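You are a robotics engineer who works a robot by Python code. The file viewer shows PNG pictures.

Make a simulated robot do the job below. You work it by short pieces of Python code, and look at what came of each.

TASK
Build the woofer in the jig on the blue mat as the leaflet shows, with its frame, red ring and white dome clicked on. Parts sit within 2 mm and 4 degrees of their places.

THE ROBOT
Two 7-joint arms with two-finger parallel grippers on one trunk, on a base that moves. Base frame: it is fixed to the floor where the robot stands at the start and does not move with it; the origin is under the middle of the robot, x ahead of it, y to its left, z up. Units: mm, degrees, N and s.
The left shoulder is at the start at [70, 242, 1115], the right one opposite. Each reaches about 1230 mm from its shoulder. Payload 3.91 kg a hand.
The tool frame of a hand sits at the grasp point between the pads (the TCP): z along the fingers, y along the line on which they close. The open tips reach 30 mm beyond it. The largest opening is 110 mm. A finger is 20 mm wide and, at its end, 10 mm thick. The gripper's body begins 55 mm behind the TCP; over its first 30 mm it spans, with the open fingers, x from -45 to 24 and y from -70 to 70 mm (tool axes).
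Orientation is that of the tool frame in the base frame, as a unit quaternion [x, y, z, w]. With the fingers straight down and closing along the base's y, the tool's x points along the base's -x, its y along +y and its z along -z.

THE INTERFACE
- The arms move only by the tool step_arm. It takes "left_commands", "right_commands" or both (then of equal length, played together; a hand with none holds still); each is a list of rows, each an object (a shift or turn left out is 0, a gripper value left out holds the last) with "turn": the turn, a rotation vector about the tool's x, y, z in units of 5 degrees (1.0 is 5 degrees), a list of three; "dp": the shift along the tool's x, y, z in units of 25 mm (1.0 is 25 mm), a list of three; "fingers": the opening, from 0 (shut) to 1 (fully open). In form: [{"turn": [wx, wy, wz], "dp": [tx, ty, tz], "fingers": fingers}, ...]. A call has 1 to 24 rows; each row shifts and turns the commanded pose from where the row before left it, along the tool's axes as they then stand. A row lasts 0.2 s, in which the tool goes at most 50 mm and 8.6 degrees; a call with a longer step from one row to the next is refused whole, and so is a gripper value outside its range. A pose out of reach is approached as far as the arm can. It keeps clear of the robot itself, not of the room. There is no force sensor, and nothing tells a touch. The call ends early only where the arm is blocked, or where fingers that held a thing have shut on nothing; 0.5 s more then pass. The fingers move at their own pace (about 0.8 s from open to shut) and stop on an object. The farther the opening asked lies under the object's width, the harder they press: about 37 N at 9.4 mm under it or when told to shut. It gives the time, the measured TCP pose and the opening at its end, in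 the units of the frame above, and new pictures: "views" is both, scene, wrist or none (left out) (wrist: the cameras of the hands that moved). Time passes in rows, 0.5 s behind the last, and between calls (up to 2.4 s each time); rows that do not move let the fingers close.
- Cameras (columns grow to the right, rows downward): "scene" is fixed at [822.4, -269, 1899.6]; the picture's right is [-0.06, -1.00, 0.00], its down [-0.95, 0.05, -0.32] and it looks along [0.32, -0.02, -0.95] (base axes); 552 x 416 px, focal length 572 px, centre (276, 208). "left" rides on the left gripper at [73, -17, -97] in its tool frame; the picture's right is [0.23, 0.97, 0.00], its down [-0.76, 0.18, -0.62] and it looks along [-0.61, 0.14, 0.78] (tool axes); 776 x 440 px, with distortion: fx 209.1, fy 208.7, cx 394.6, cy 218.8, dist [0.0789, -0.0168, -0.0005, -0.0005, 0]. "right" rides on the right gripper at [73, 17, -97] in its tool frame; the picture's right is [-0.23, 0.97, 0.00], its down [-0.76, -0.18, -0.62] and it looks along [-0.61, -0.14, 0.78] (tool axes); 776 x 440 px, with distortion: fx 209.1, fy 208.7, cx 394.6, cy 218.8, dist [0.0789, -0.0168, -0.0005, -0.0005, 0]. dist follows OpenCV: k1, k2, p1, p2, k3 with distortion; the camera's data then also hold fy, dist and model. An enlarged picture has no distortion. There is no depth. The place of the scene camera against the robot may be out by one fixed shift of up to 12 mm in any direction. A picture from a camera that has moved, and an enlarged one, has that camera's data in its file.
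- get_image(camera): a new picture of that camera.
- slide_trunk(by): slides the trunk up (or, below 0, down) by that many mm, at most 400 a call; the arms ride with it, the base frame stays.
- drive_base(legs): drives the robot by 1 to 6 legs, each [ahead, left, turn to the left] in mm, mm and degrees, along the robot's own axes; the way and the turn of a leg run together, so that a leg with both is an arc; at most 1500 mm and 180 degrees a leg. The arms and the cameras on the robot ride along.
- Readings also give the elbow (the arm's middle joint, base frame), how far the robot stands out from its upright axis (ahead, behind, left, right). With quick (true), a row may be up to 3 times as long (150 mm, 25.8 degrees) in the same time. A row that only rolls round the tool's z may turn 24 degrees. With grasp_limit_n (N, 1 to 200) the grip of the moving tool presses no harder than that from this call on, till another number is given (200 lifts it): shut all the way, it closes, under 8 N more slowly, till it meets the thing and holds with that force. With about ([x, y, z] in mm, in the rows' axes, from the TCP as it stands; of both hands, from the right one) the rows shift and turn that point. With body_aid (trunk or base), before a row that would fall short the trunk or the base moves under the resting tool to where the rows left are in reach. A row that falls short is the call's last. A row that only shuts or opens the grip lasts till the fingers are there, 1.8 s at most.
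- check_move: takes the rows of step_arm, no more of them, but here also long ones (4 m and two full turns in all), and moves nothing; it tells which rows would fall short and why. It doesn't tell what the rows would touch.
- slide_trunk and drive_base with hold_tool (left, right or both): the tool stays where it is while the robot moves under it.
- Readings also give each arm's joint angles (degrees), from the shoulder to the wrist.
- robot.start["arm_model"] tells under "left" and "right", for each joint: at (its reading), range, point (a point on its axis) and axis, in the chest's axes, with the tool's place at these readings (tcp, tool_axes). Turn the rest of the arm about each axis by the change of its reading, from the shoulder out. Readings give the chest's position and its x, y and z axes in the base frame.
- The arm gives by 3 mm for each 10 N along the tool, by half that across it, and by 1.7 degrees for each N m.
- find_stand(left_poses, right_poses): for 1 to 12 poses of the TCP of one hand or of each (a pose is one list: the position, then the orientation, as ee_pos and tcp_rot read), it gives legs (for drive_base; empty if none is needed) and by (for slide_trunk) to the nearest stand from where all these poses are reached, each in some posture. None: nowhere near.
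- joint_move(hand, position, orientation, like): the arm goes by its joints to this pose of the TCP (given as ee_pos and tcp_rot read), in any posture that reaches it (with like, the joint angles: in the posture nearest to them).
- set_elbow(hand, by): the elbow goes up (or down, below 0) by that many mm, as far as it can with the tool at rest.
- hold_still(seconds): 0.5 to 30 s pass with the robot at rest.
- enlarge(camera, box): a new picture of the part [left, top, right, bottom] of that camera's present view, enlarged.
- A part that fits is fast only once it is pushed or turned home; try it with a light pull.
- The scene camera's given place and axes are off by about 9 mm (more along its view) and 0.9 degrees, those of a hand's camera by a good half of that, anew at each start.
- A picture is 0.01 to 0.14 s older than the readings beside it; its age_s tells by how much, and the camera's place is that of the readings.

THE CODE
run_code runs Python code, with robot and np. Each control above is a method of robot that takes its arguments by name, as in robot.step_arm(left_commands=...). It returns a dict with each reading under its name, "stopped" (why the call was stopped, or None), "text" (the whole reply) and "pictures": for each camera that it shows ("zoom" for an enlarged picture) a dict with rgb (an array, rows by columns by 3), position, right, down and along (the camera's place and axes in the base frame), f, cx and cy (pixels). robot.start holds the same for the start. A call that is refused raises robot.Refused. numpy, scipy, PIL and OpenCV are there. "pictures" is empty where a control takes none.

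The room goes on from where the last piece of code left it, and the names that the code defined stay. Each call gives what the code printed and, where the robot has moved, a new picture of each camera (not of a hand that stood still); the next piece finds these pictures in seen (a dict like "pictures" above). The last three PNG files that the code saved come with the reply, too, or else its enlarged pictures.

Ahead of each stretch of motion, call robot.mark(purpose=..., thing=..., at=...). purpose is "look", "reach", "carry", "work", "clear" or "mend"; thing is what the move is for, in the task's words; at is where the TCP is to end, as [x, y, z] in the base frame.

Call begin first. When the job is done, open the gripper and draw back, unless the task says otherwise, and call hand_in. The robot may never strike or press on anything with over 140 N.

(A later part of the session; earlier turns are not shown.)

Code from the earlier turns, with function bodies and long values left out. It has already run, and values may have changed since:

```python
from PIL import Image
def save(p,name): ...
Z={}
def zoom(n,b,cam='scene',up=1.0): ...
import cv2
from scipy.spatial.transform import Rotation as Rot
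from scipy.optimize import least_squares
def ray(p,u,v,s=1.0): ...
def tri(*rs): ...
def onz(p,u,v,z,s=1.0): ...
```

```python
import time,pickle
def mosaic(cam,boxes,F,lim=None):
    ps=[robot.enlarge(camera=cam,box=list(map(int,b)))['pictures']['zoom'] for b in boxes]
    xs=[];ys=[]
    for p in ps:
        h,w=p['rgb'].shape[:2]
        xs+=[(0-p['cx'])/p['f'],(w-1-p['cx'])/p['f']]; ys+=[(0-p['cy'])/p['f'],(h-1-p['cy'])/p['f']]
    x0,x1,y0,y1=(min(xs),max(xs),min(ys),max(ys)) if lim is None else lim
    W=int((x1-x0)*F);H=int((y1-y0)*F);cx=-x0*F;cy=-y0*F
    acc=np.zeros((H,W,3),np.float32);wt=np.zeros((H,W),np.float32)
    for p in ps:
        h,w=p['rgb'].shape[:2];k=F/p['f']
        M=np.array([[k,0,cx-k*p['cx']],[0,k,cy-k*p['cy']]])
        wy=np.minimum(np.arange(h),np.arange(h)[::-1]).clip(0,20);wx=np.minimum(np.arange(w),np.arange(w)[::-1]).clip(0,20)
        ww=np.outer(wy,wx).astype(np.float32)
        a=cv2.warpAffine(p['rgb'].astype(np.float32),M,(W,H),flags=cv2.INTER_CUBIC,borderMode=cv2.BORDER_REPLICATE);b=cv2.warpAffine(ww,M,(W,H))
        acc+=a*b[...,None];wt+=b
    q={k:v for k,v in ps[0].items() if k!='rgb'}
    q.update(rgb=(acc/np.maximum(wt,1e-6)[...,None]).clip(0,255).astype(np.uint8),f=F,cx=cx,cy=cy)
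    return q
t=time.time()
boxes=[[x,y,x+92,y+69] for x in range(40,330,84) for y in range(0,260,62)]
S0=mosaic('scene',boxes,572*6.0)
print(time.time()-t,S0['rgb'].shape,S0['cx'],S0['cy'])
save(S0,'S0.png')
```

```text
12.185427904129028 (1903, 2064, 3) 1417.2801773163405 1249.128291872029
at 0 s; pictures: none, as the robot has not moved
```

View /workdir/runs/start0/S0.png

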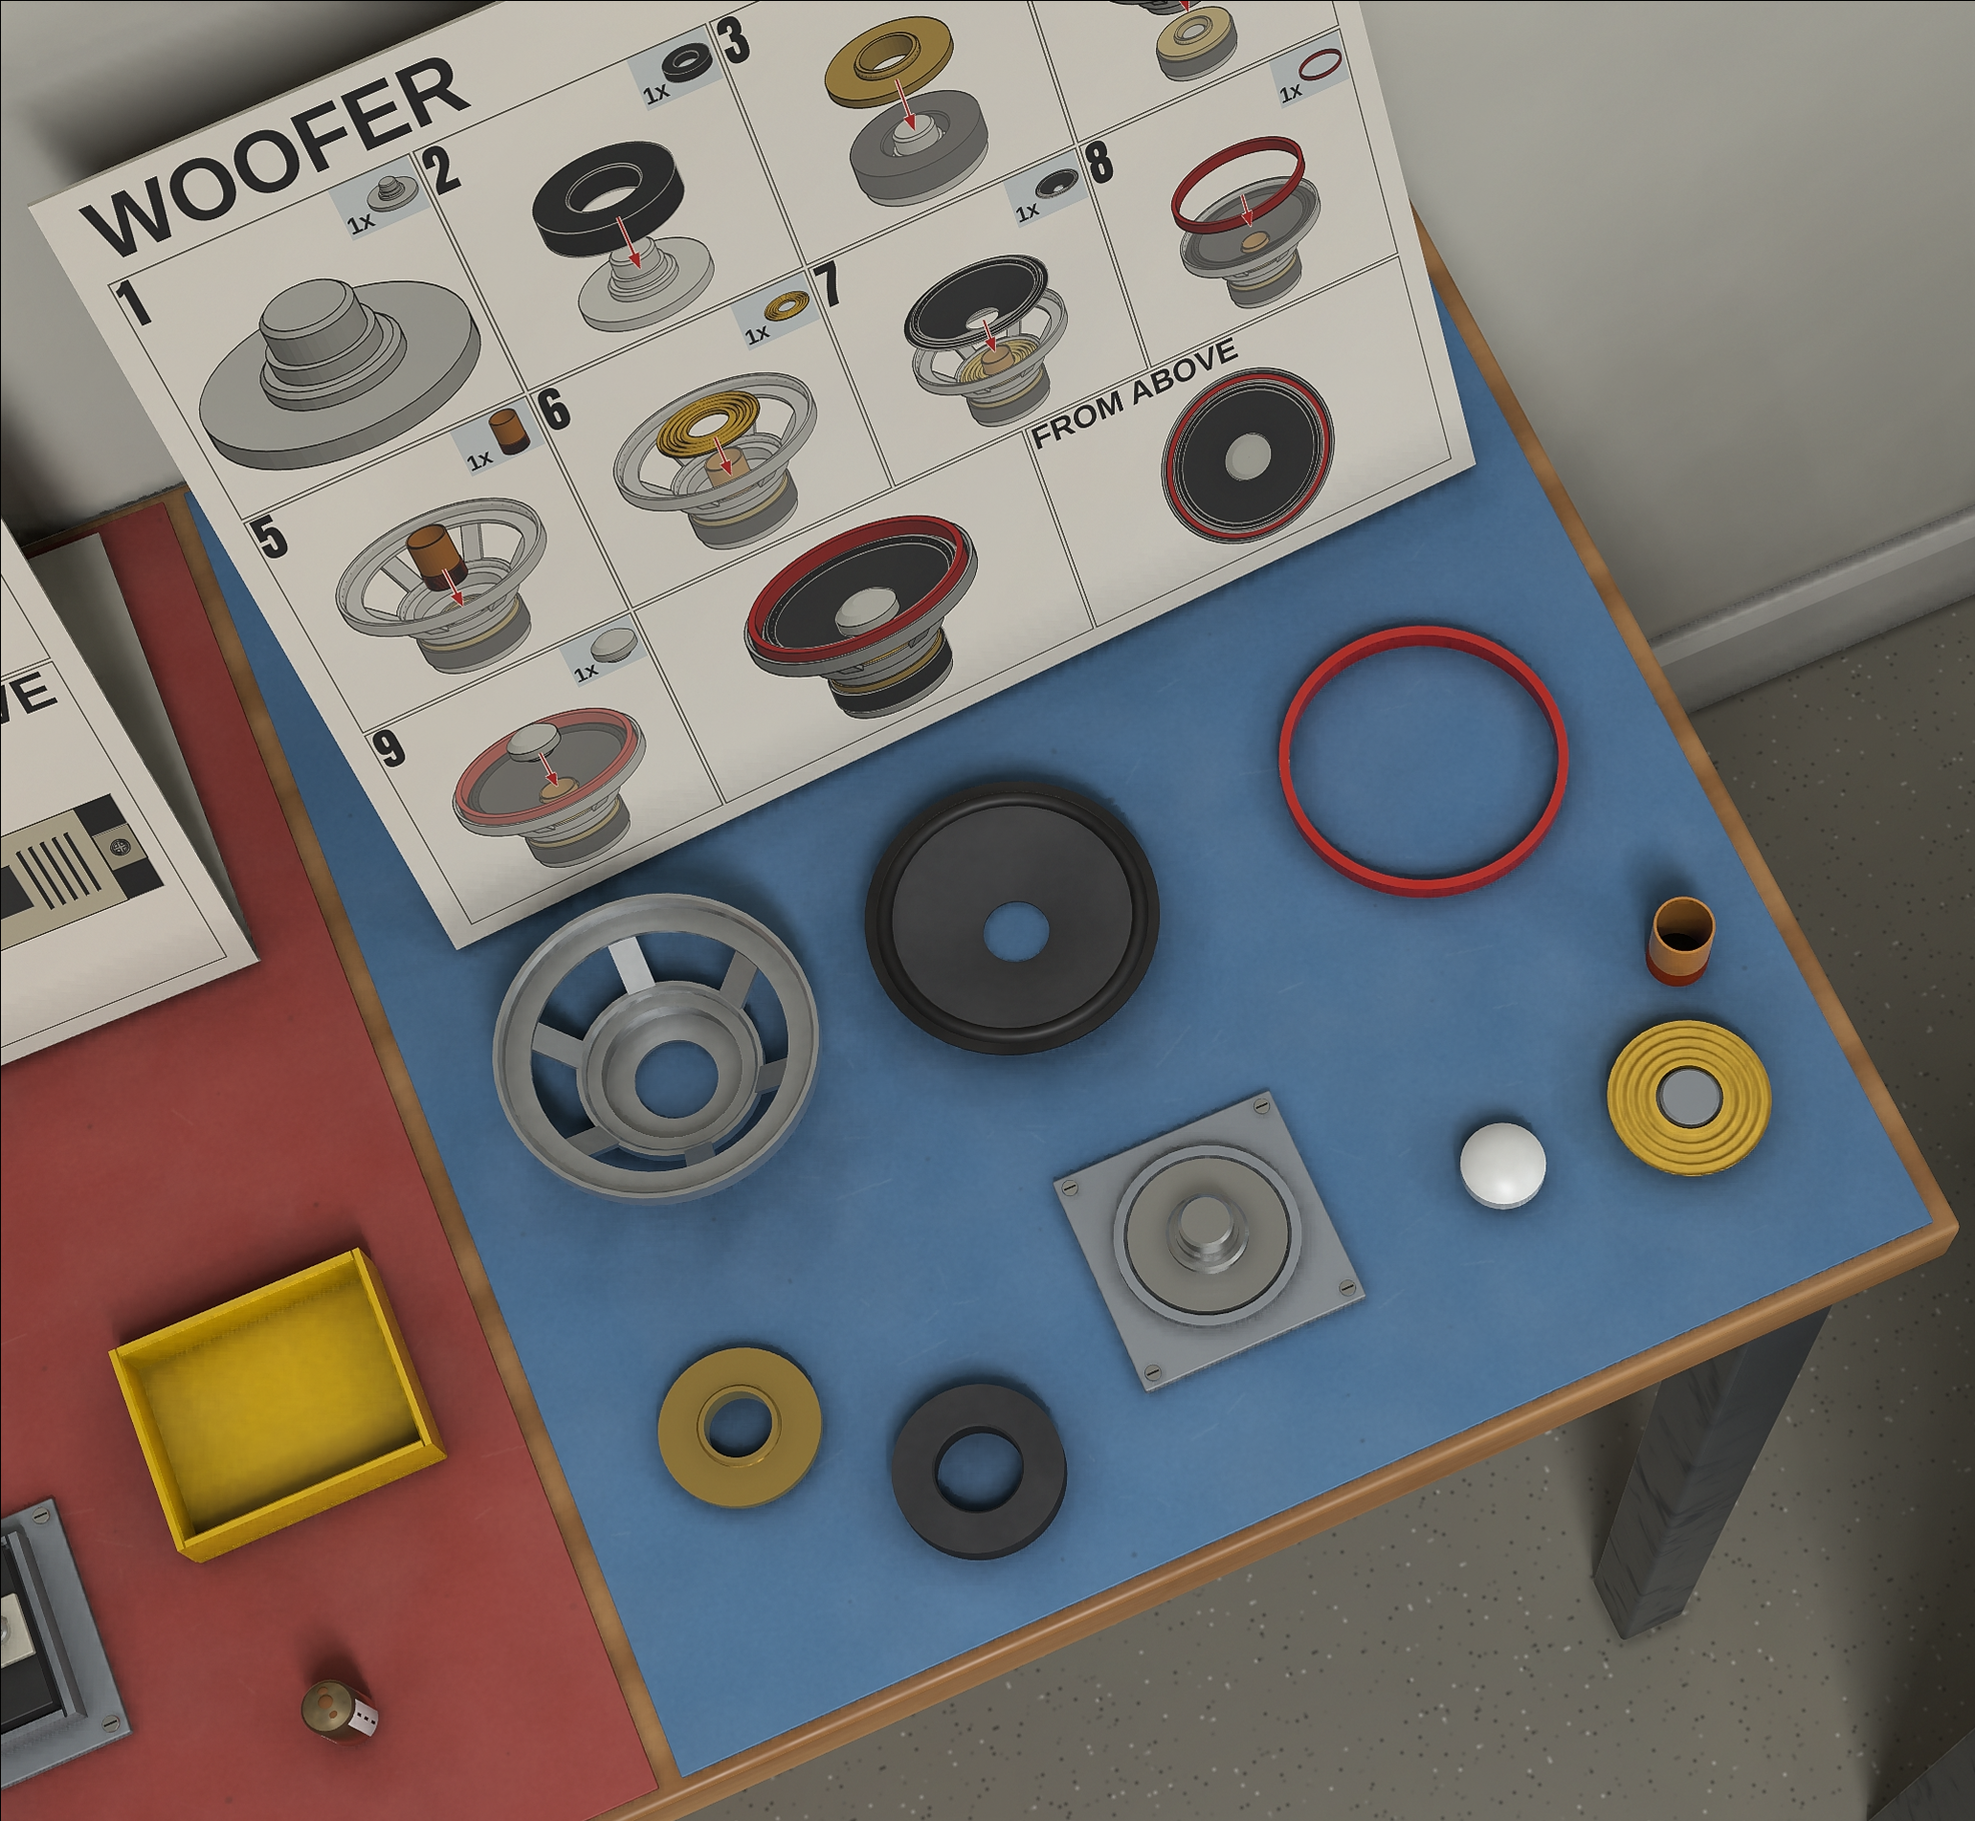

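```python
k=2004/2064
ZT=785
BL=onz(S0,463,963,ZT,k);BR=onz(S0,1497,471,ZT,k)
ex=(BR-BL)/np.linalg.norm(BR-BL)
d=lambda u,v: ray(S0,u,v,k)[1]
n1=np.cross(d(463,963),d(30,208));n2=np.cross(d(1497,471),d(1380,0))
ey=np.cross(n1,n2);ey/=np.linalg.norm(ey);ey*=np.sign(ey[2])
n3=np.cross(d(463,963),d(1497,471));n4=np.cross(d(110,288),d(765,0))
ex2=np.cross(n3,n4);ex2/=np.linalg.norm(ex2);ex2*=np.sign(ex2@ex)
print(BL,BR,ex,ex2,ey,ex2@ey,np.degrees(np.arcsin(ey[2])))
nn=np.cross(ex2,ey);o,dd=ray(S0,30,208,k);TL=o+dd*((BL-o)@nn)/(dd@nn);print('TL',TL,np.linalg.norm(TL-BL),np.linalg.norm(BR-BL))
def proj(p,X):
    D=np.asarray(X)-p['position'];z=D@p['along']
    return np.stack([p['cx']+p['f']*(D@p['right'])/z,p['cy']+p['f']*(D@p['down'])/z],-1)
def rect(a0,a1,b0,b1,s=10):
    A,B=np.meshgrid(np.arange(a0,a1,1/s),np.arange(b1,b0,-1/s))
    X=BL+A[...,None]*ex2+B[...,None]*ey
    uv=proj(S0,X).astype(np.float32)
    return cv2.remap(S0['rgb'],uv[...,0],uv[...,1],cv2.INTER_CUBIC)
Image.fromarray(rect(0,420,0,300,4)).save('leaf.png')
for n,u,v,h in [('mag',993,1490,12),('brass',750,1447,6),('frame',665,1062,35),('cone',1027,931,15),('ring',1444,768,9),('coil',1709,938,30),('spider',1714,1113,20),('dome',1525,1181,10),('jig',1226,1252,8)]:
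    print(n,onz(S0,u,v,ZT+h,k).round(1))
sp=robot.start['pictures']['scene']
print([onz(sp,u,v,ZT).round() for u,v in [(395,263),(466,415),(551,192),(381,213),(0,380)]])
print([onz(sp,u,v,0).round() for u,v in [(367,322),(383,335),(322,283),(450,70)]])
```

```text
[1313.45189409   34.80302218  785.        ] [1495.5768279  -353.07906776  785.        ] [ 0.42501772 -0.90518503  0.        ] [ 0.41685484 -0.90880749  0.01734919] [0.43961941 0.20904438 0.87351887] 0.008431223485788045 60.87016654553471
TL [1448.13036566   98.84427397 1052.60462387] 306.35242344894226 428.5113851580087
mag [1103.4 -154.4  797. ]
brass [1124.8  -70.9  791. ]
frame [1256.7  -46.   820. ]
cone [1308.  -170.9  800. ]
ring [1367.1 -324.6  794. ]
coil [1285.1 -412.9  815. ]
spider [1222.9 -410.1  805. ]
dome [1204.9 -342.9  795. ]
jig [1185.3 -236.9  793. ]
[array([1071., -521.,  785.]), array([ 780., -616.,  785.]), array([1202., -863.,  785.]), array([1177., -505.,  785.]), array([890., 244., 785.])]
[array([1053., -582.,    0.]), array([1008., -629.,    0.]), array([1191., -445.,    0.]), array([ 1984., -1000.,     0.])]
at 0 s; pictures: leaf.png
```

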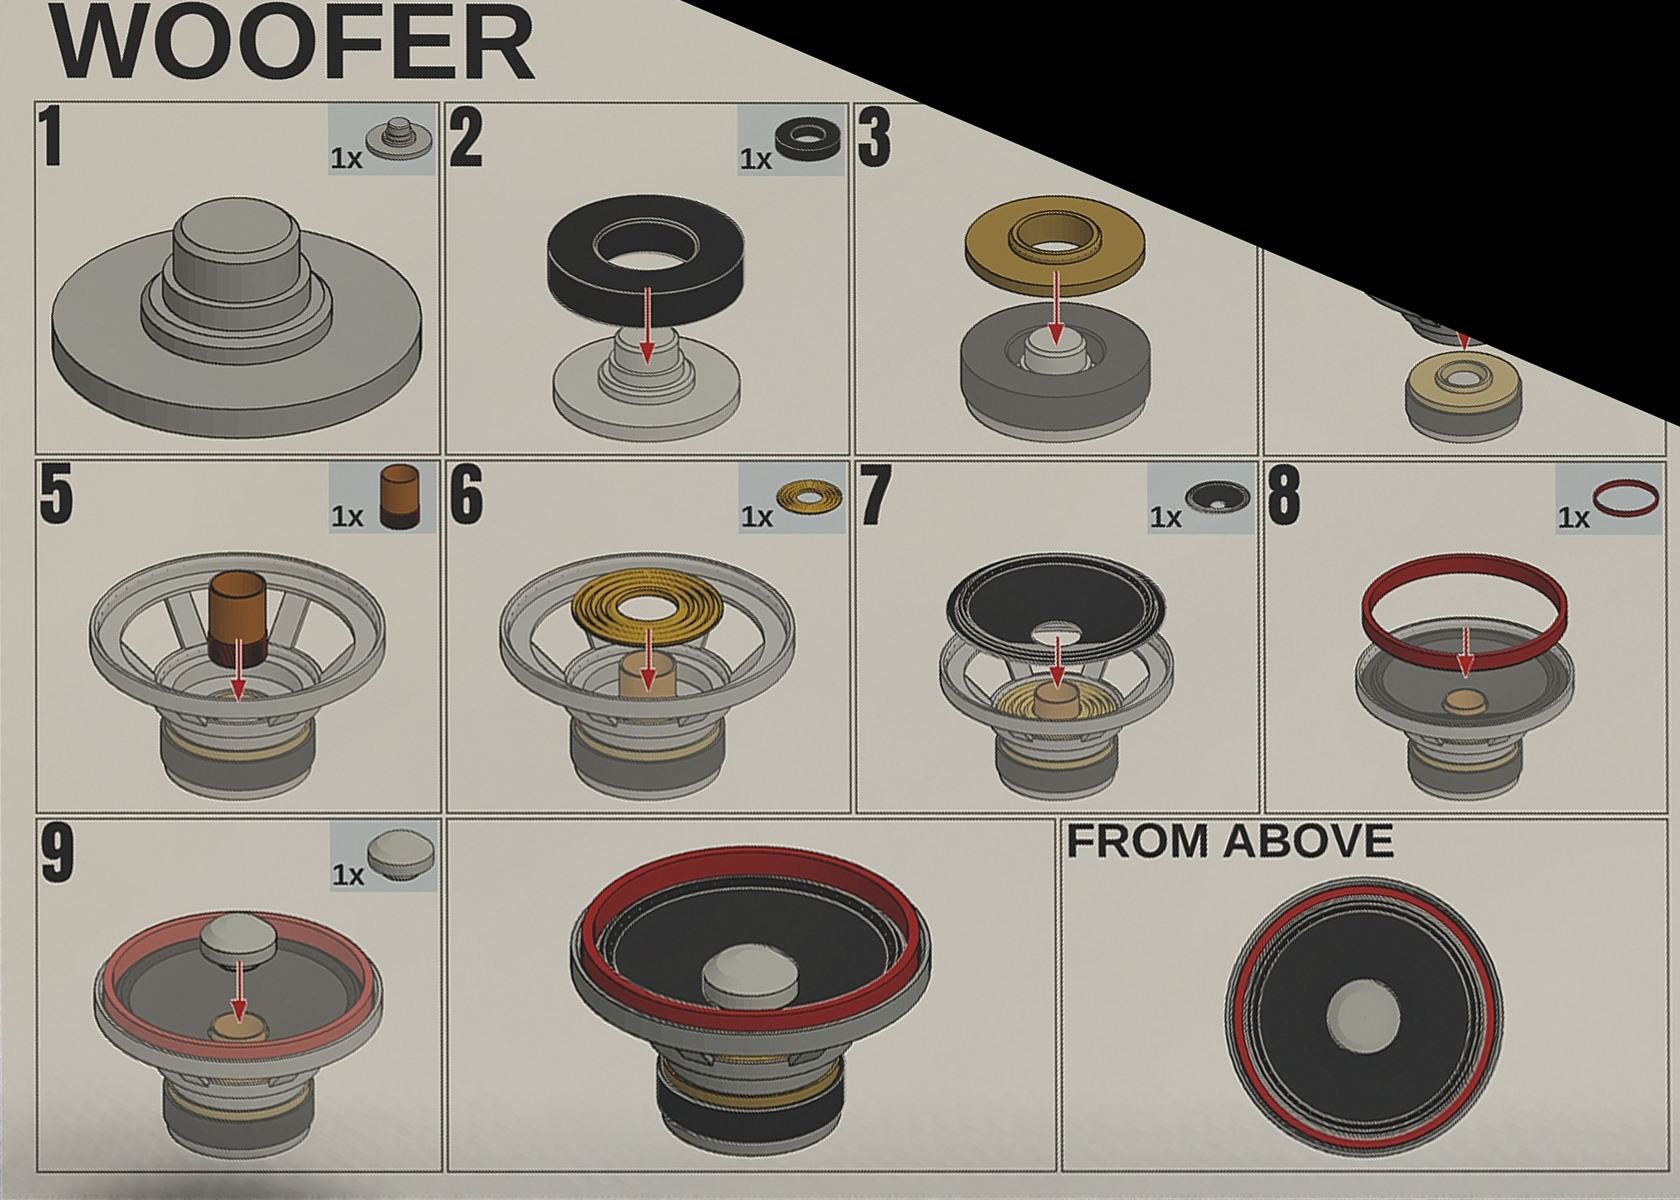

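```python
def panel(x0,y0,x1,y1,s=12):  # coordinates in leaf.png
    return rect(x0/4,x1/4,300-y1/4,300-y0/4,s)
Image.fromarray(panel(40,180,1180,450,6)).save('p1.png')
Image.fromarray(panel(80,540,820,810,9)).save('p2.png')
Image.fromarray(panel(920,540,1600,810,10)).save('p3.png')
Image.fromarray(panel(80,820,950,1170,8)).save('p4.png')
```

```text
at 0 s; pictures: p2.png, p3.png, p4.png
```

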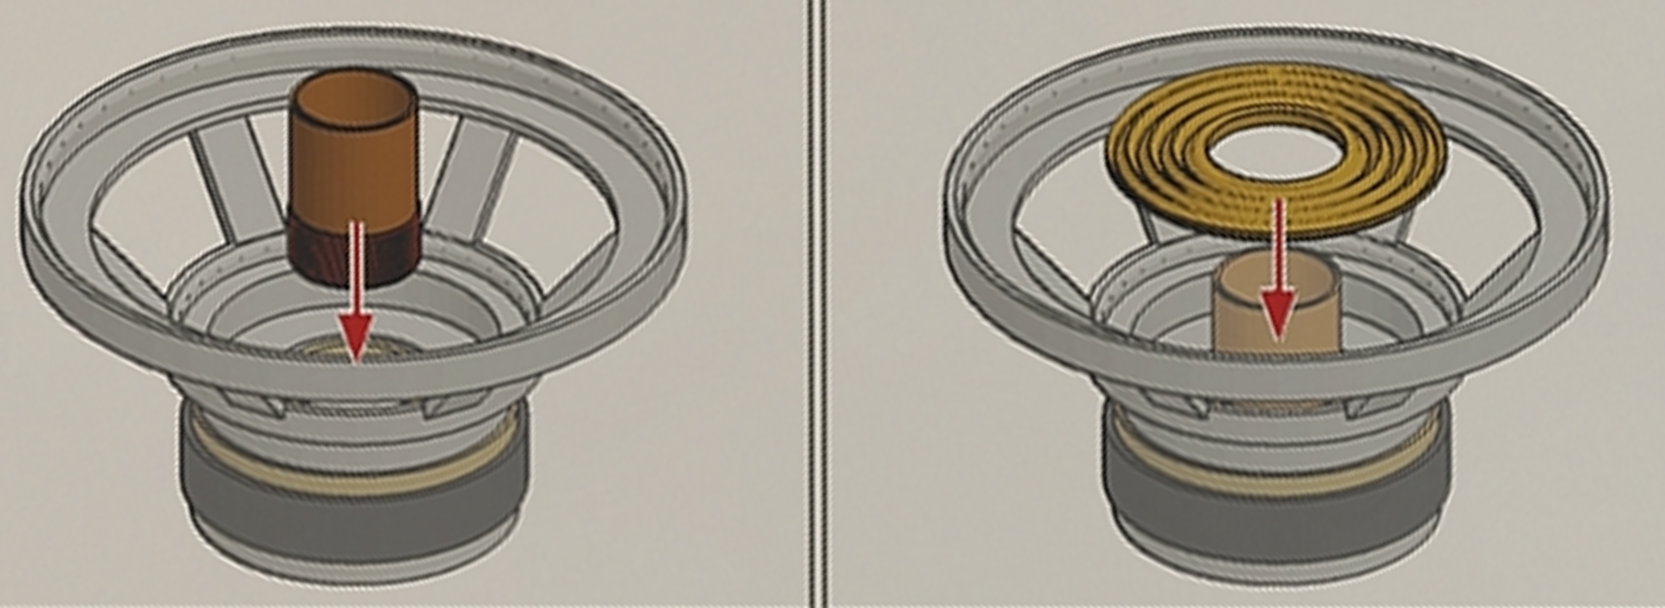

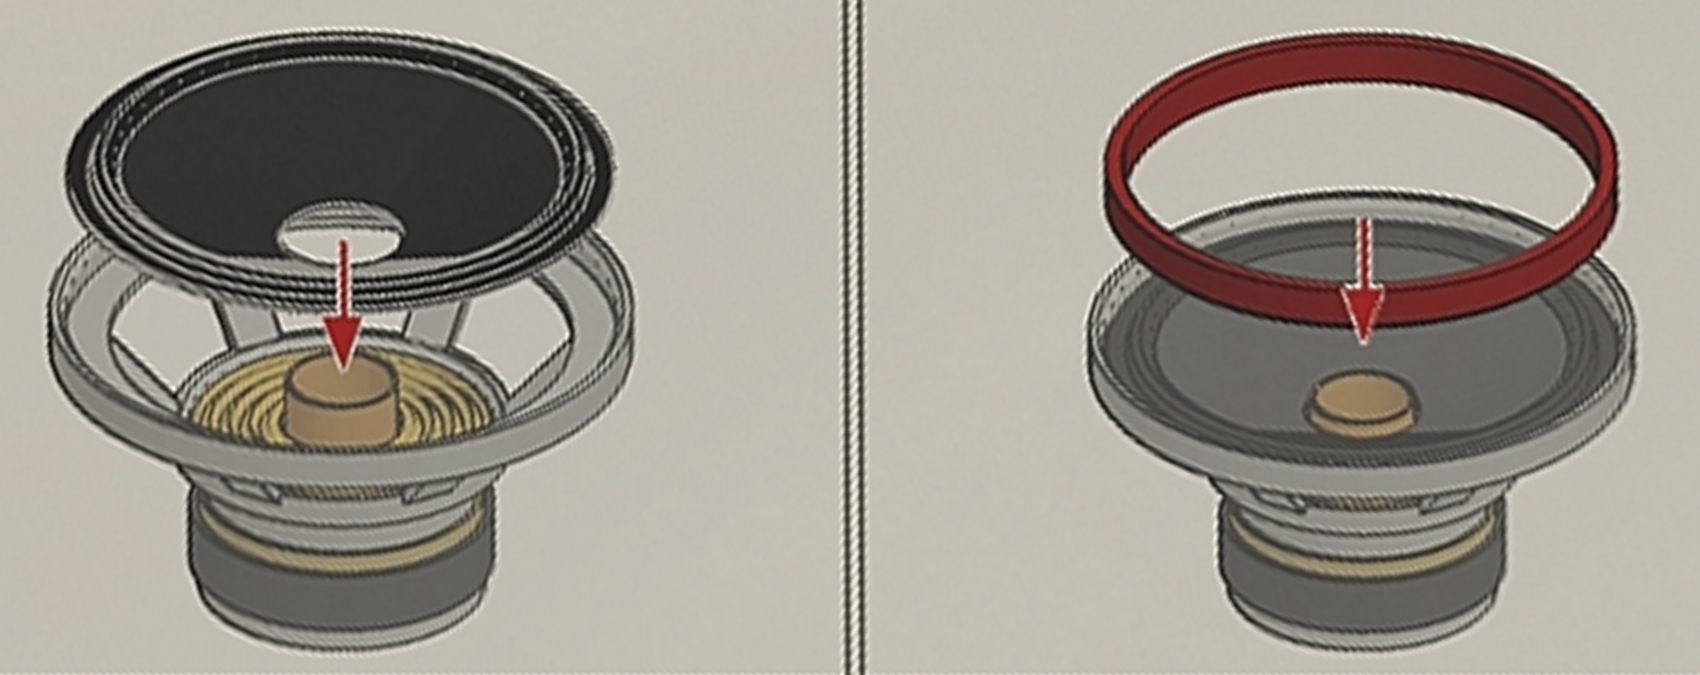

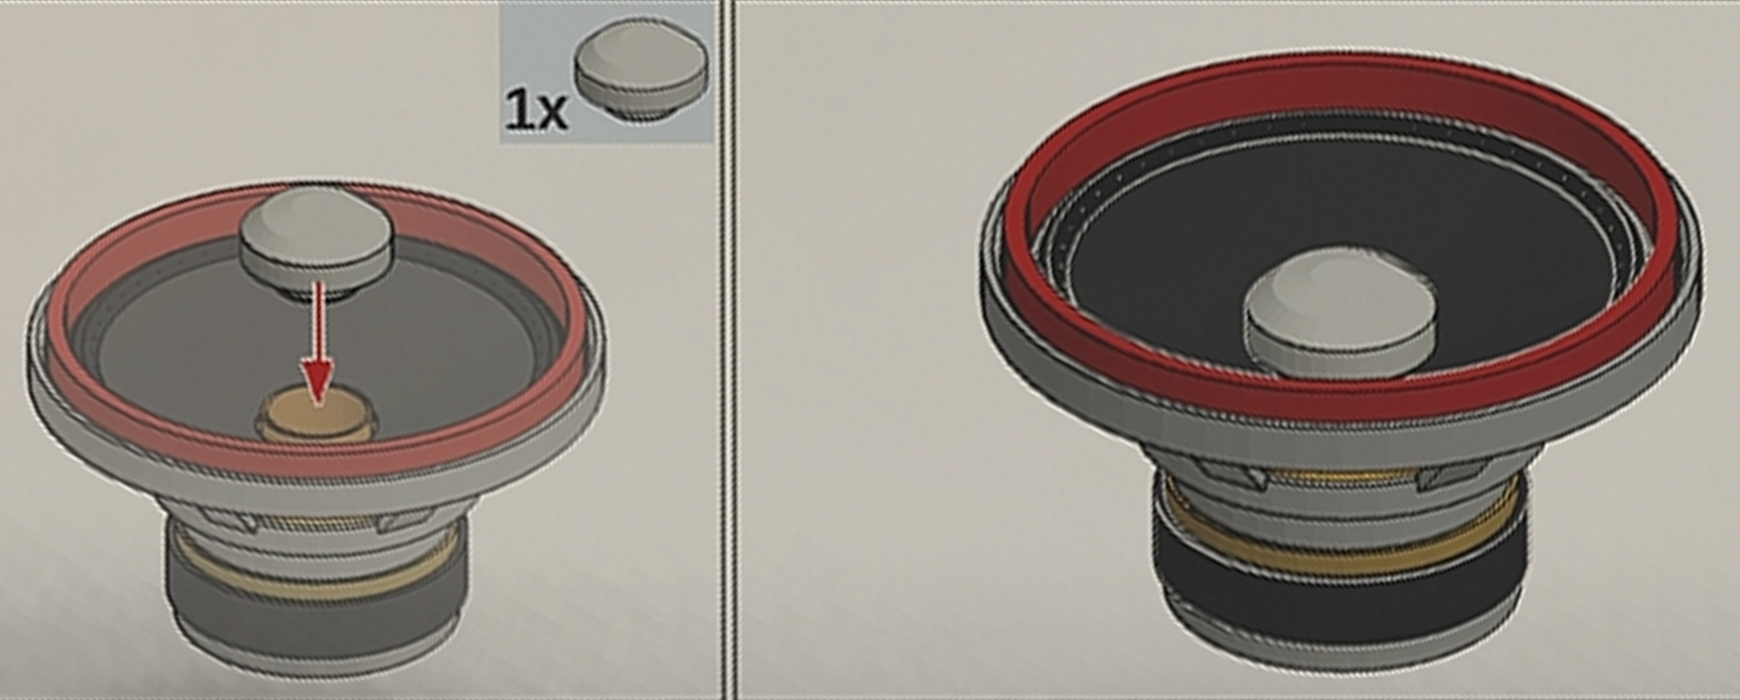

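View /workdir/runs/start0/p1.png

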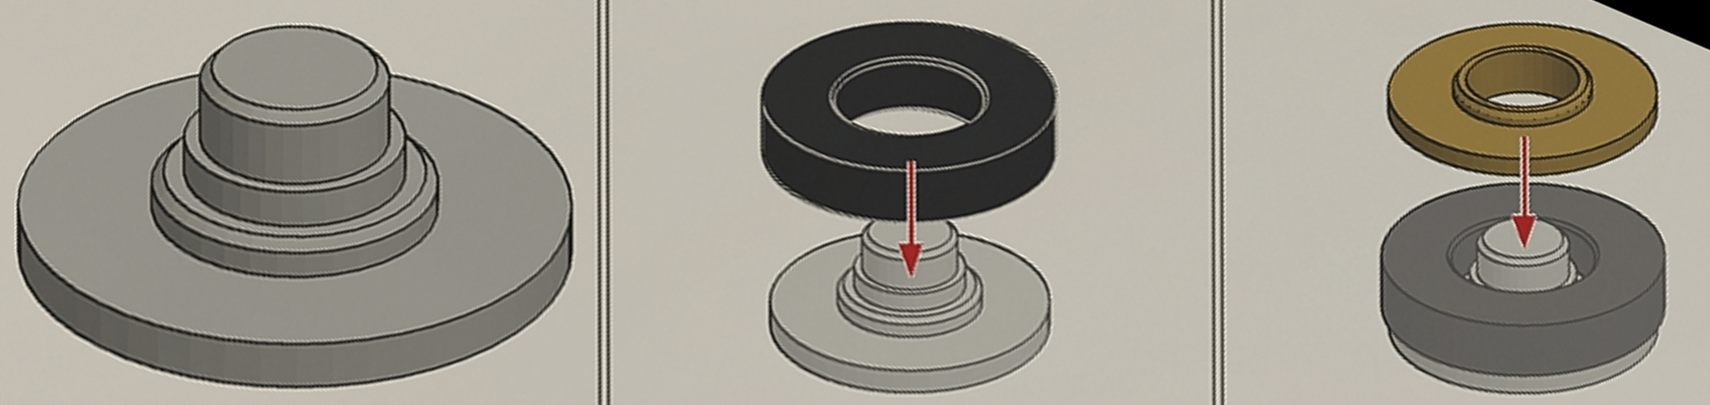

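```python
rp=robot.start['pictures']['right'];lp=robot.start['pictures']['left']
print('brush head',tri(ray(sp,499,401),ray(rp,346,180)),'tail',tri(ray(sp,452,316),ray(rp,395,234)))
print('legs',[onz(lp,u,v,0).round() for u,v in [(552,48),(209,77),(251,122),(678,25)]])
print('side things',[onz(rp,u,v,785).round() for u,v in [(80,240),(135,268),(222,250),(100,85),(215,0)]])
zoom('f1',[230,170,360,300],'right',up=2);zoom('f2',[460,145,590,255],'right',up=2);
def Rz(a): return Rot.from_euler('z',a,degrees=True)
def down(yaw): return Rz(yaw)*Rot.from_quat([0,1,0,0])
q=list(down(21).as_quat())
poses=[[1103,-154,815]+q,[1125,-71,815]+q,[1257,-46,850]+q,[1367,-325,815]+q,[1285,-413,830]+q,[1185,-237,950]+q]
print(robot.find_stand(right_poses=poses)['text'])
```

```text
brush head (array([ 799.6, -695.2,  746.3]), [0.5, 0.5]) tail (array([ 963. , -625.5,  761.4]), [0.2, 0.2])
legs [array([603., 833.,   0.]), array([1045., -606.,    0.]), array([1200., -468.,    0.]), array([ 441., 1268.,    0.])]
side things [array([  798., -1303.,   785.]), array([  904., -1282.,   785.]), array([  897., -1039.,   785.]), array([ 571., -958.,  785.]), array([ 531., -742.,  785.])]
legs: [[450.0, -75.0, 0.0]]
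by: 0.0
at 0 s; pictures: scene, f1.png, f2.png
```

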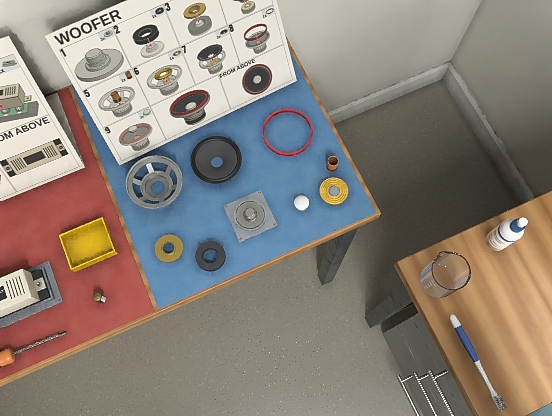

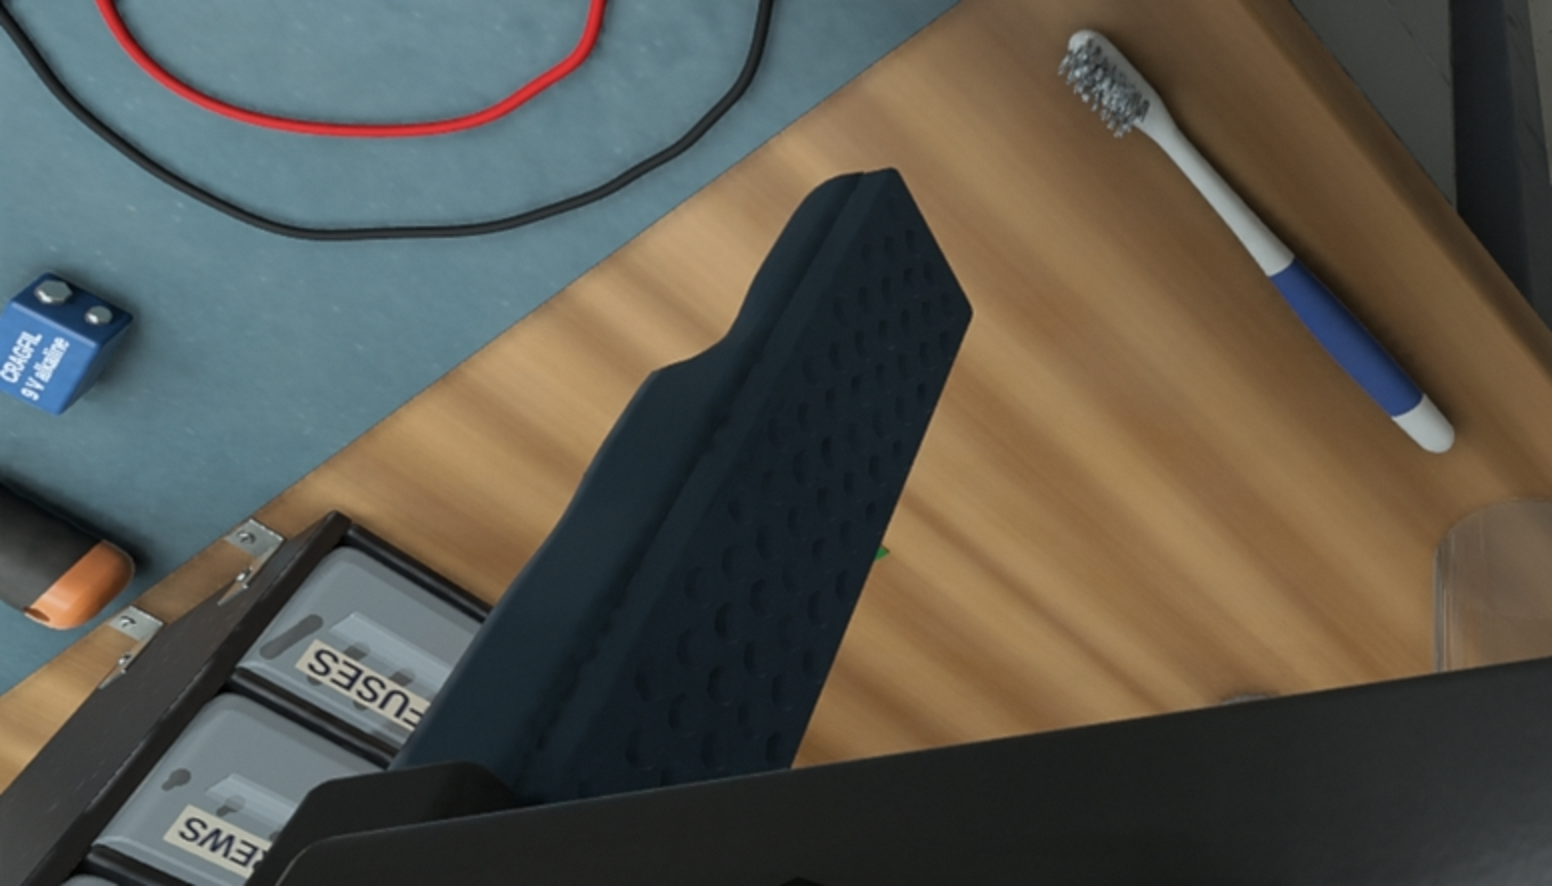

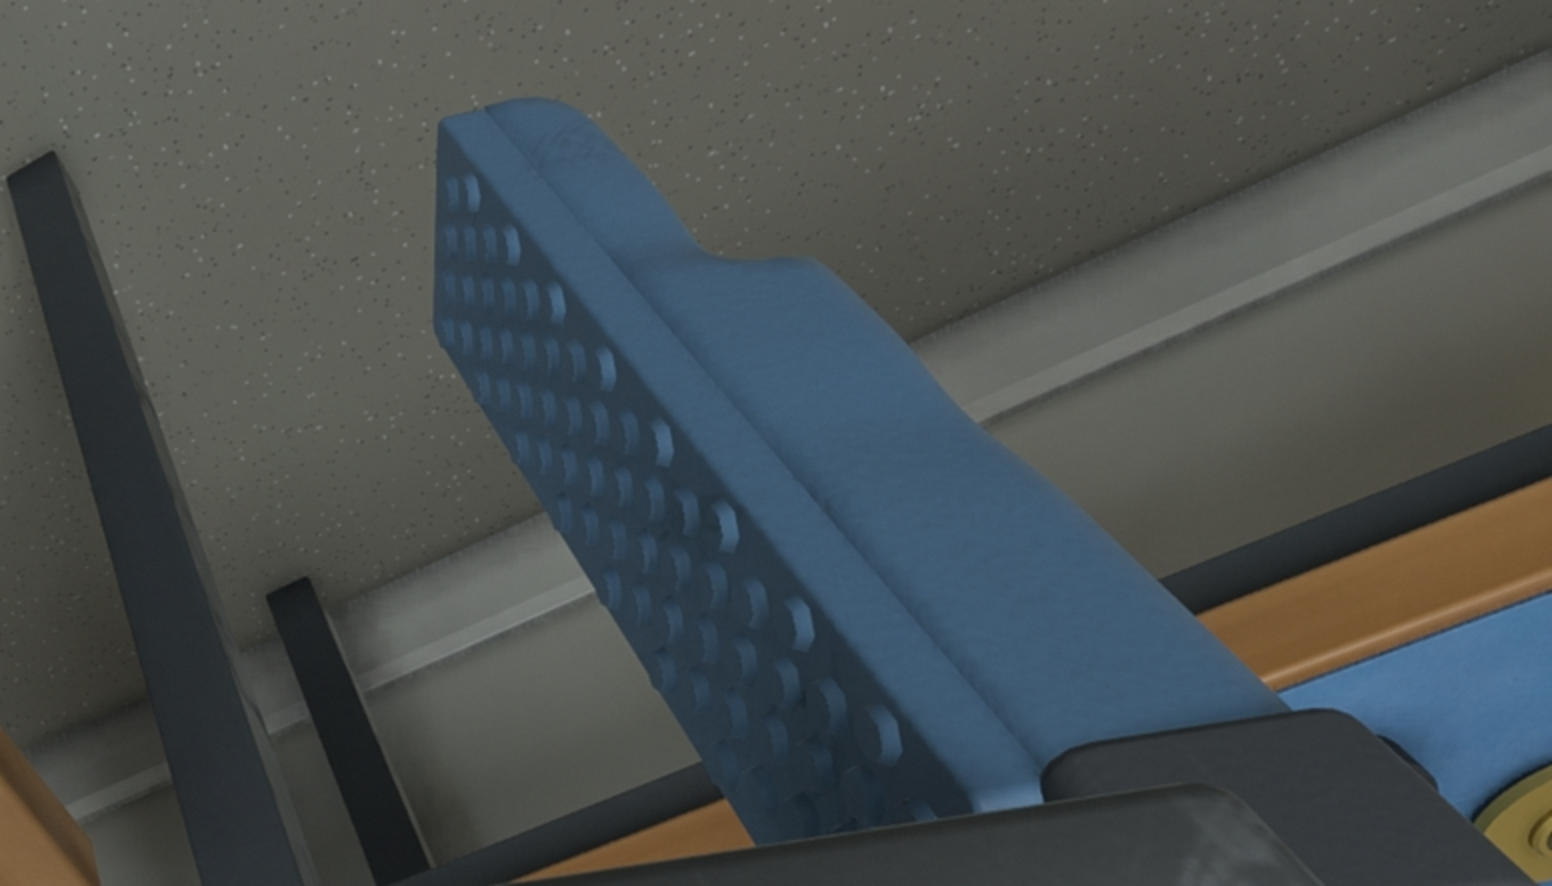

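```python
st=robot.start
P0=np.array(st['right_ee_pos']);R0=Rot.from_quat(st['right_tcp_rot'])
def totool(p,P,R):
    q=dict(p);q['position']=R.inv().apply(p['position']-P)
    for k_ in('right','down','along'): q[k_]=R.inv().apply(p[k_])
    return q
t1=totool(Z['f1'],P0,R0);t2=totool(Z['f2'],P0,R0)
print({k:v for k,v in t1.items() if k!='rgb'})
for t,u,v in [(t1,895,168),(t1,973,313),(t2,440,122),(t2,433,330)]: print(onz(t,u,v,30,2).round(2))
def onx(p,u,v,x,s=1.0):
    o,d=ray(p,u,v,s); return o+d*(x-o[0])/d[0]
xx=onz(t2,440,122,30,2)[0]
for u,v in [(440,122),(486,108),(560,102),(600,125),(700,250),(810,258),(960,405),(1050,480),(1280,700),(975,795),(1040,780)]: print(onx(t2,u,v,xx,2).round(1))
```

```text
{'position': array([ 72.7,  18.5, -97.1]), 'right': array([-2.259e-01,  9.741e-01, -1.000e-04]), 'down': array([-0.7634, -0.1772, -0.6211]), 'along': array([-0.6051, -0.1402,  0.7837]), 'f': 717.9, 'cx': 717.9, 'cy': 166.6, 'age_s': 0.041}
[  8.54 -53.86  30.  ]
[-10.87 -53.97  30.  ]
[ 8.21 58.33 30.  ]
[-10.69  58.05  30.  ]
[ 8.2 58.3 30. ]
[ 8.2 62.  30.7]
[ 8.2 67.  29.2]
[ 8.2 68.1 24.2]
[ 8.2 67.1  4.5]
[ 8.2 72.4  1.1]
[  8.2  72.3 -16.4]
[  8.2  72.8 -23.9]
[  8.2  72.8 -41. ]
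[  8.2  58.8 -43.7]
[  8.2  61.6 -43.4]
at 0 s; pictures: none, as the robot has not moved
```

```python
robot.mark(purpose="reach",thing="black magnet ring",at=[1233,-211,1054])
r=robot.drive_base(legs=[[400,0,21]]);print(r['text']);last=r
print({k:v for k,v in r['pictures']['scene'].items() if k!='rgb'})
```

```text
clock: 4.5
left_ee_pos: [1075.6, 542.1, 1089.0]
left_tcp_rot: [-0.184, 0.983, 0.0, -0.001]
left_width: 110.0
left_joint angles: [82.1, 38.1, -59.9, 97.1, 86.1, -115.5, 56.3]
left_elbow: [673.9, 769.5, 1072.0]
right_ee_pos: [1236.2, -207.4, 1053.6]
right_tcp_rot: [-0.183, 0.983, 0.001, -0.001]
right_width: 110.2
right_joint angles: [60.4, 70.5, -37.8, 104.4, 85.9, -115.1, 28.4]
right_elbow: [907.2, -527.3, 1041.6]
trunk travel left (down, up): [-560.0, 380.0]
robot x, y, heading: [393.7, 73.3, 21.1]
stands out: [870.0, 270.0, 647.0, 839.0]
chest position: [402.9, 74.1, 1115.6]
chest axes: [[0.9331, 0.3594, -0.0089], [-0.3594, 0.9332, 0.0021], [0.0091, 0.0012, 1.0]]
{'position': array([ 822.4, -269. , 1899.6]), 'right': array([-0.0561, -0.9984,  0.    ]), 'down': array([-0.9456,  0.0531, -0.3209]), 'along': array([ 0.3204, -0.018 , -0.9471]), 'f': 571.5, 'cx': 276.0, 'cy': 208.0, 'age_s': 0.016}
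at 4 s; pictures: scene, right, left
```

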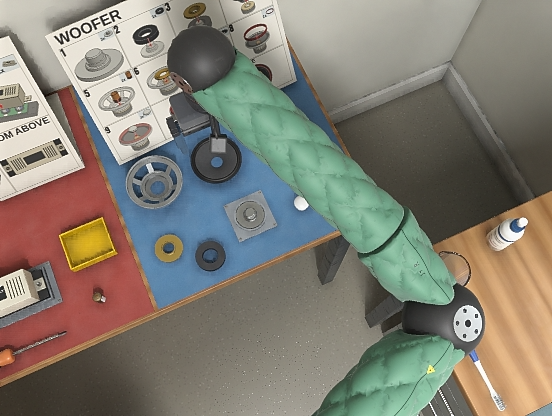

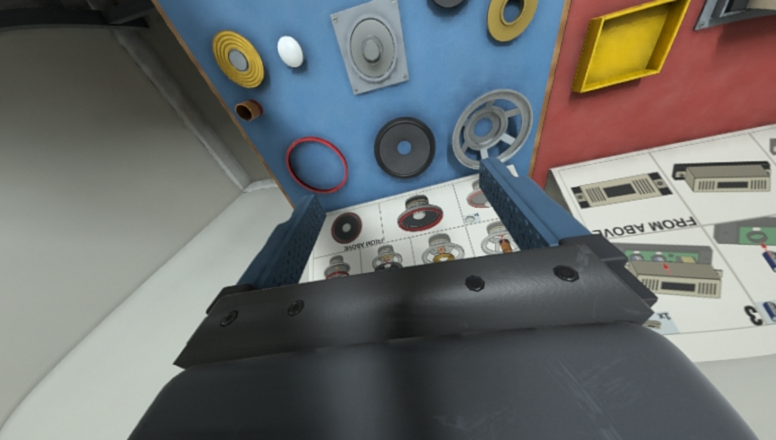

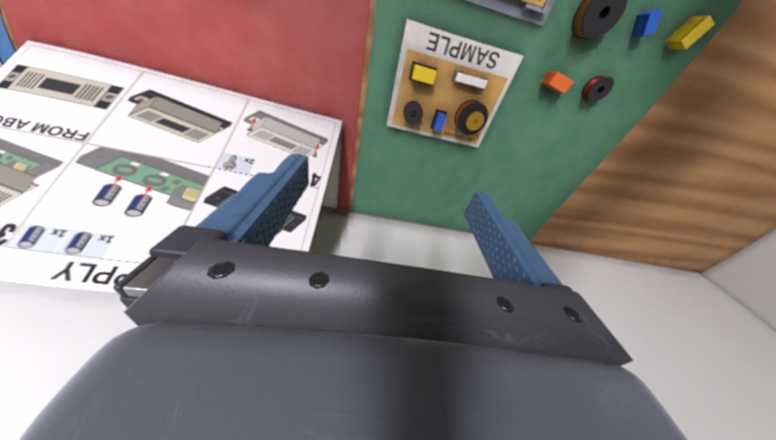

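```python
V={}
def pose(r): return np.array(r['right_ee_pos']),Rot.from_quat(r['right_tcp_rot'])
def view(name,x0=190,x1=620,y0=0,y1=275,F=1100.0,w=130,h=74):
    nx=max(1,int(np.ceil((x1-x0-w)/(w-12)))+1);ny=max(1,int(np.ceil((y1-y0-h)/(h-10)))+1)
    boxes=[[x,y,x+w,y+h] for x in np.linspace(x0,x1-w,nx) for y in np.linspace(y0,y1-h,ny)]
    p=mosaic('right',boxes,F);p['P'],p['R']=pose(last);p['w']=last['right_width'];p['q']=last['right_joint angles'];p['chest']=(last['chest position'],last['chest axes']);V[name]=p
    t=totool(p,p['P'],p['R']);print(name,len(boxes),p['rgb'].shape,p['P'],'cam in tool',t['position'].round(2),t['right'].round(4),t['along'].round(4))
    return p
p=view('v1');save(p,'v1.png')
```

```text
v1 20 (1387, 2179, 3) [1236.2 -207.4 1053.6] cam in tool [ 72.5   17.2  -97.64] [-2.270e-01  9.739e-01 -2.000e-04] [-0.6071 -0.1413  0.782 ]
at 4 s; pictures: none, as the robot has not moved
```

View /workdir/runs/start0/v1.png

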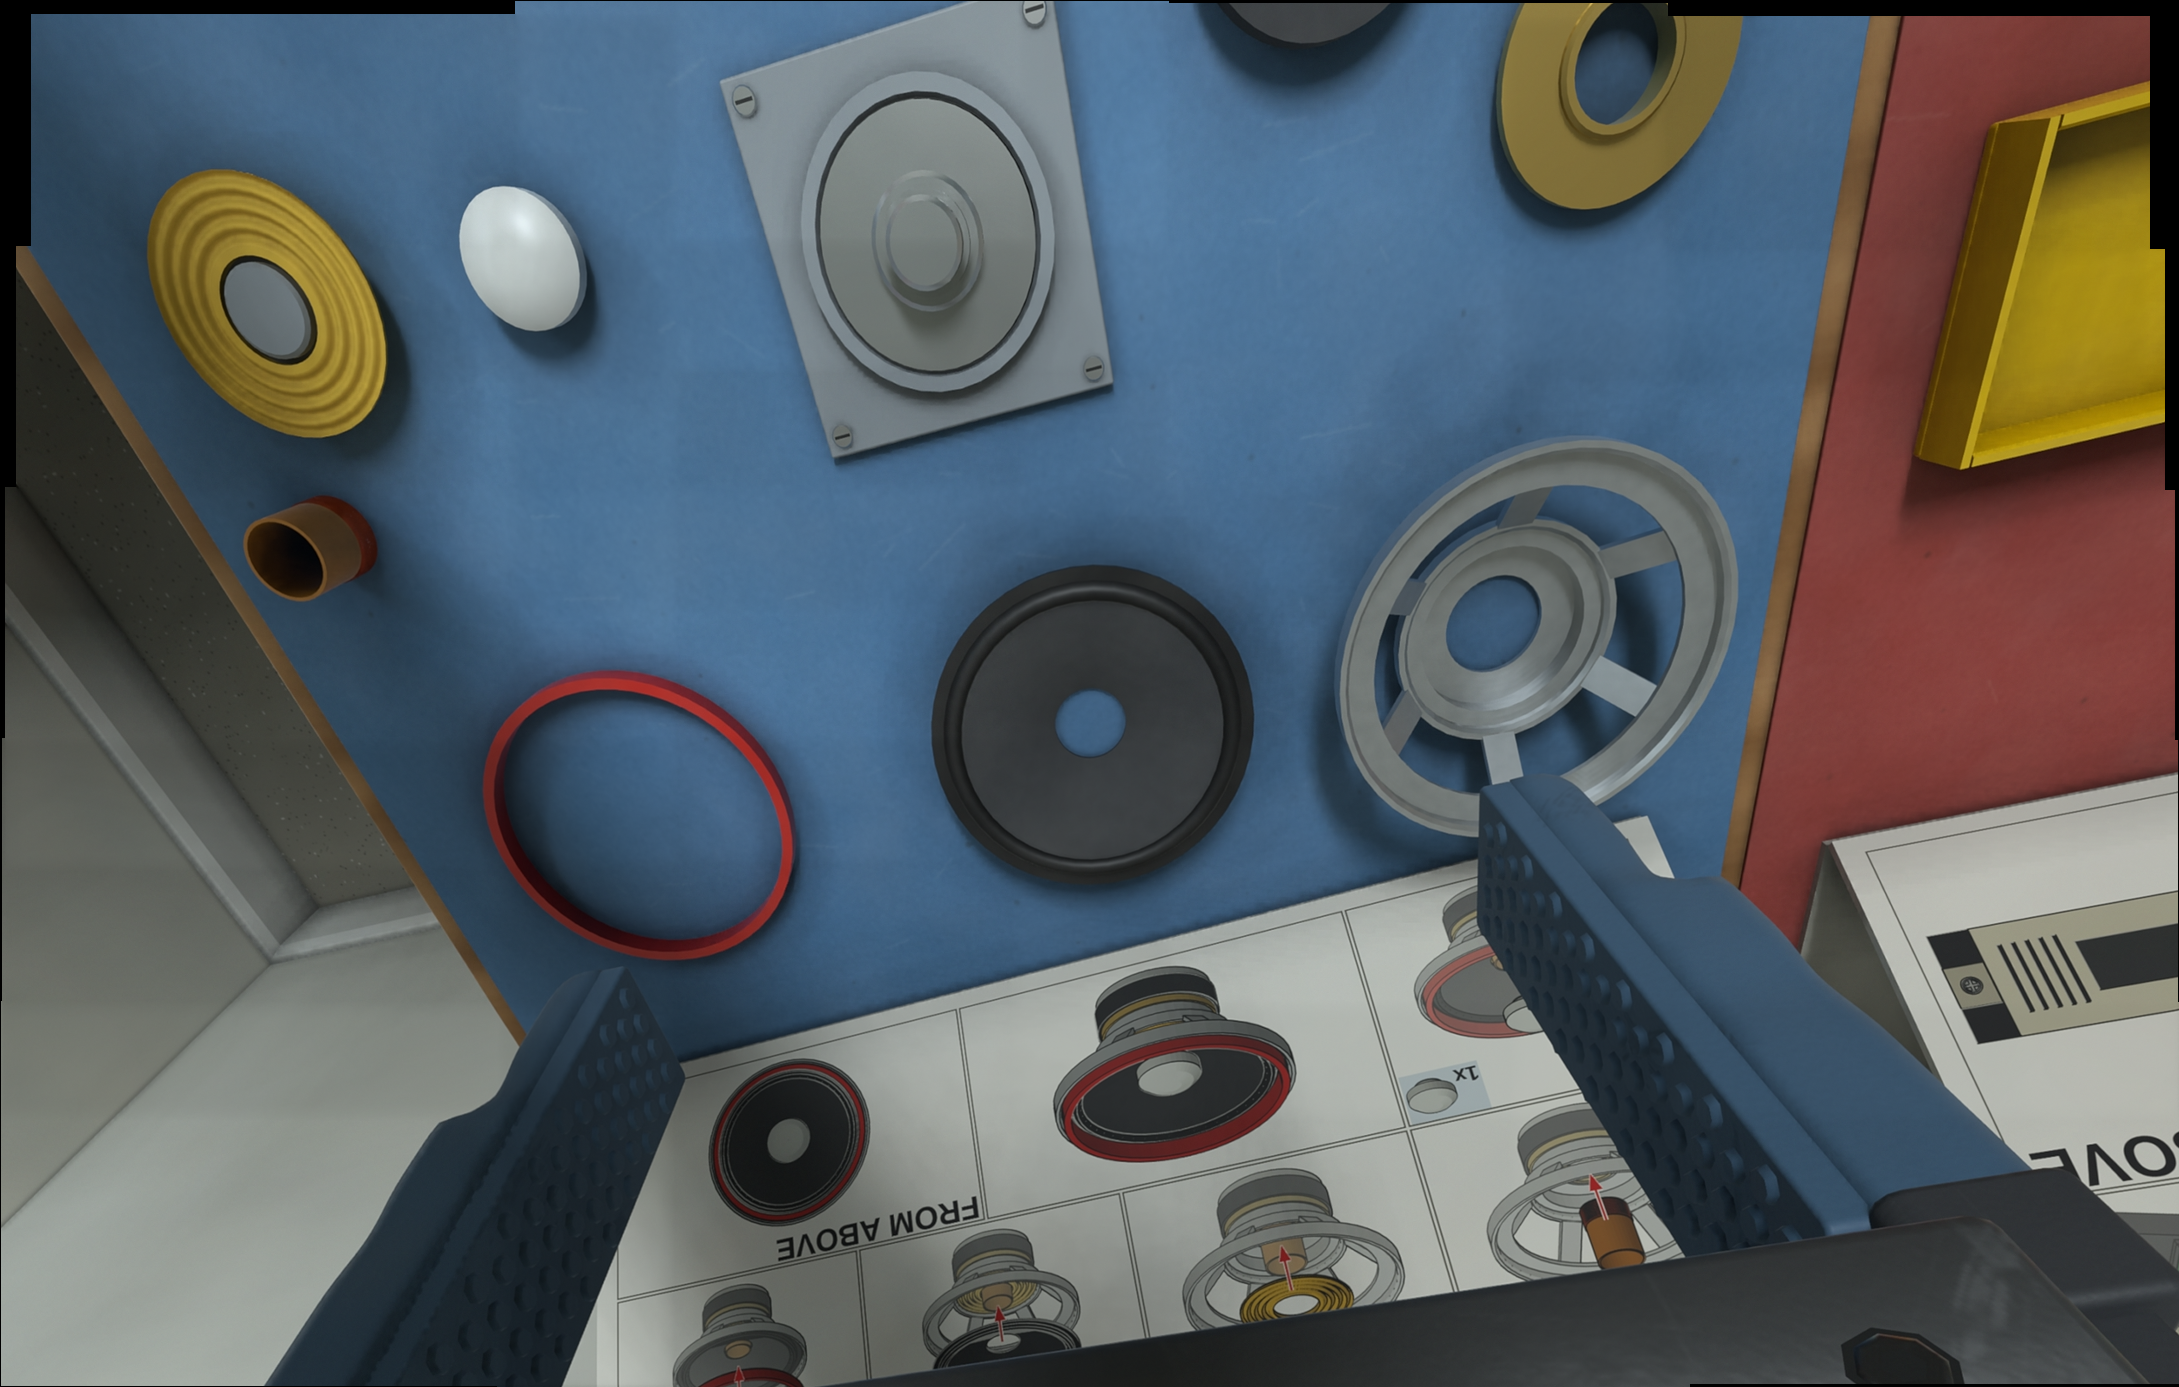

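```python
def camR(p): 
    M=np.stack([p['right'],p['down'],p['along']],1);return Rot.from_matrix(M)
def withpose(p,C,R):
    q=dict(p);M=R.as_matrix();q['position']=np.array(C);q['right'],q['down'],q['along']=M[:,0],M[:,1],M[:,2];return q
# nominal mount
t0=totool(rp,P0,R0);t1_=totool(V['v1'],V['v1']['P'],V['v1']['R'])
MR0=Rot.concatenate([camR(t0),camR(t1_)]).mean();MC0=np.array([73,17,-97.])
print(MR0.as_matrix().T.round(4))
pts={'sA':((1170,1393),(1034,9)),'sB':((1367,1307),(744,101)),'sC':((1281,1122),(843,436)),'sD':((1086,1206),(1094,368)),
'peg':((1716,1112),(266,310)),'coil':((1709,938),(286,555)),'coneh':((1031,945),(1090,723)),'frh':((686,1095),(1493,623)),
'l1':((1110,636),(958,1009)),'l2':((734,815),(1344,911)),'l3':((463,963),(1647,817)),'l4':((230,971),(1866,853)),'y1':((363,1268),(1967,468)),'y2':((440,1466),(2057,116)),'pole':((1224,1238),(924,241)),'l5':((1040,437),(1121,1191)),'l6':((641,618),(1407,1129))}
names=list(pts)
us=np.array([(np.array(pts[n][0])+.5)/k-.5 for n in names]);uv=np.array([pts[n][1] for n in names],float)
v1=withpose(V['v1'],V['v1']['position']+V['v1']['R'].apply([0,-2.3,2.2]),camR(V['v1']))
X0=np.array([tri(ray(S0,*a),ray(v1,*b))[0] for a,b in zip(us,uv)])
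def res(x):
    s=withpose(S0,S0['position']+x[:3],Rot.from_rotvec(x[3:6],degrees=True)*camR(S0));X=x[6:].reshape(-1,3)
    return np.r_[(proj(s,X)-us).ravel(),(proj(v1,X)-uv).ravel(),x[:3]/10,x[3:6]/0.7]
sol=least_squares(res,np.r_[np.zeros(6),X0.ravel()],loss='soft_l1');x=sol.x
print(x[:6].round(2),np.abs(sol.fun).max())
for n,X in zip(names,x[6:].reshape(-1,3)):print(n,X.round(1))
Sc=withpose(S0,S0['position']+x[:3],Rot.from_rotvec(x[3:6],degrees=True)*camR(S0));xs0=x[:6].copy()
zt=x[6:].reshape(-1,3)[names.index('coneh'),2]-1
print('mag',onz(Sc,993,1490,zt+12,k))
```

```text
[[-2.264e-01  9.740e-01 -2.000e-04]
 [-7.625e-01 -1.774e-01 -6.222e-01]
 [-6.061e-01 -1.408e-01  7.829e-01]]
[  4.8  -11.53   1.34   0.16   1.11  -0.46] 130.98561495636454
sA [1123.3 -225.9  772.9]
sB [1150.1 -296.5  773.1]
sC [1221.  -269.8  772.3]
sD [1194.  -198.9  771.8]
peg [1211.3 -424.5  782.4]
coil [1269.5 -425.7  800.9]
coneh [1297.9 -182.1  765.3]
frh [1245.7  -56.5  769.5]
l1 [1411.9 -217.1  784.4]
l2 [1350.8  -76.   778.9]
l3 [1301.3   24.   772.7]
l4 [1301.2  106.5  778.7]
y1 [1181.4   51.5  791.7]
y2 [1109.1   23.6  791.6]
pole [1171.5 -247.7  795.6]
l5 [1477.3 -195.8  818. ]
l6 [1391.2  -58.2  857.2]
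mag [1091.80696383 -163.18376732  776.32368276]
at 4 s; pictures: none, as the robot has not moved
```

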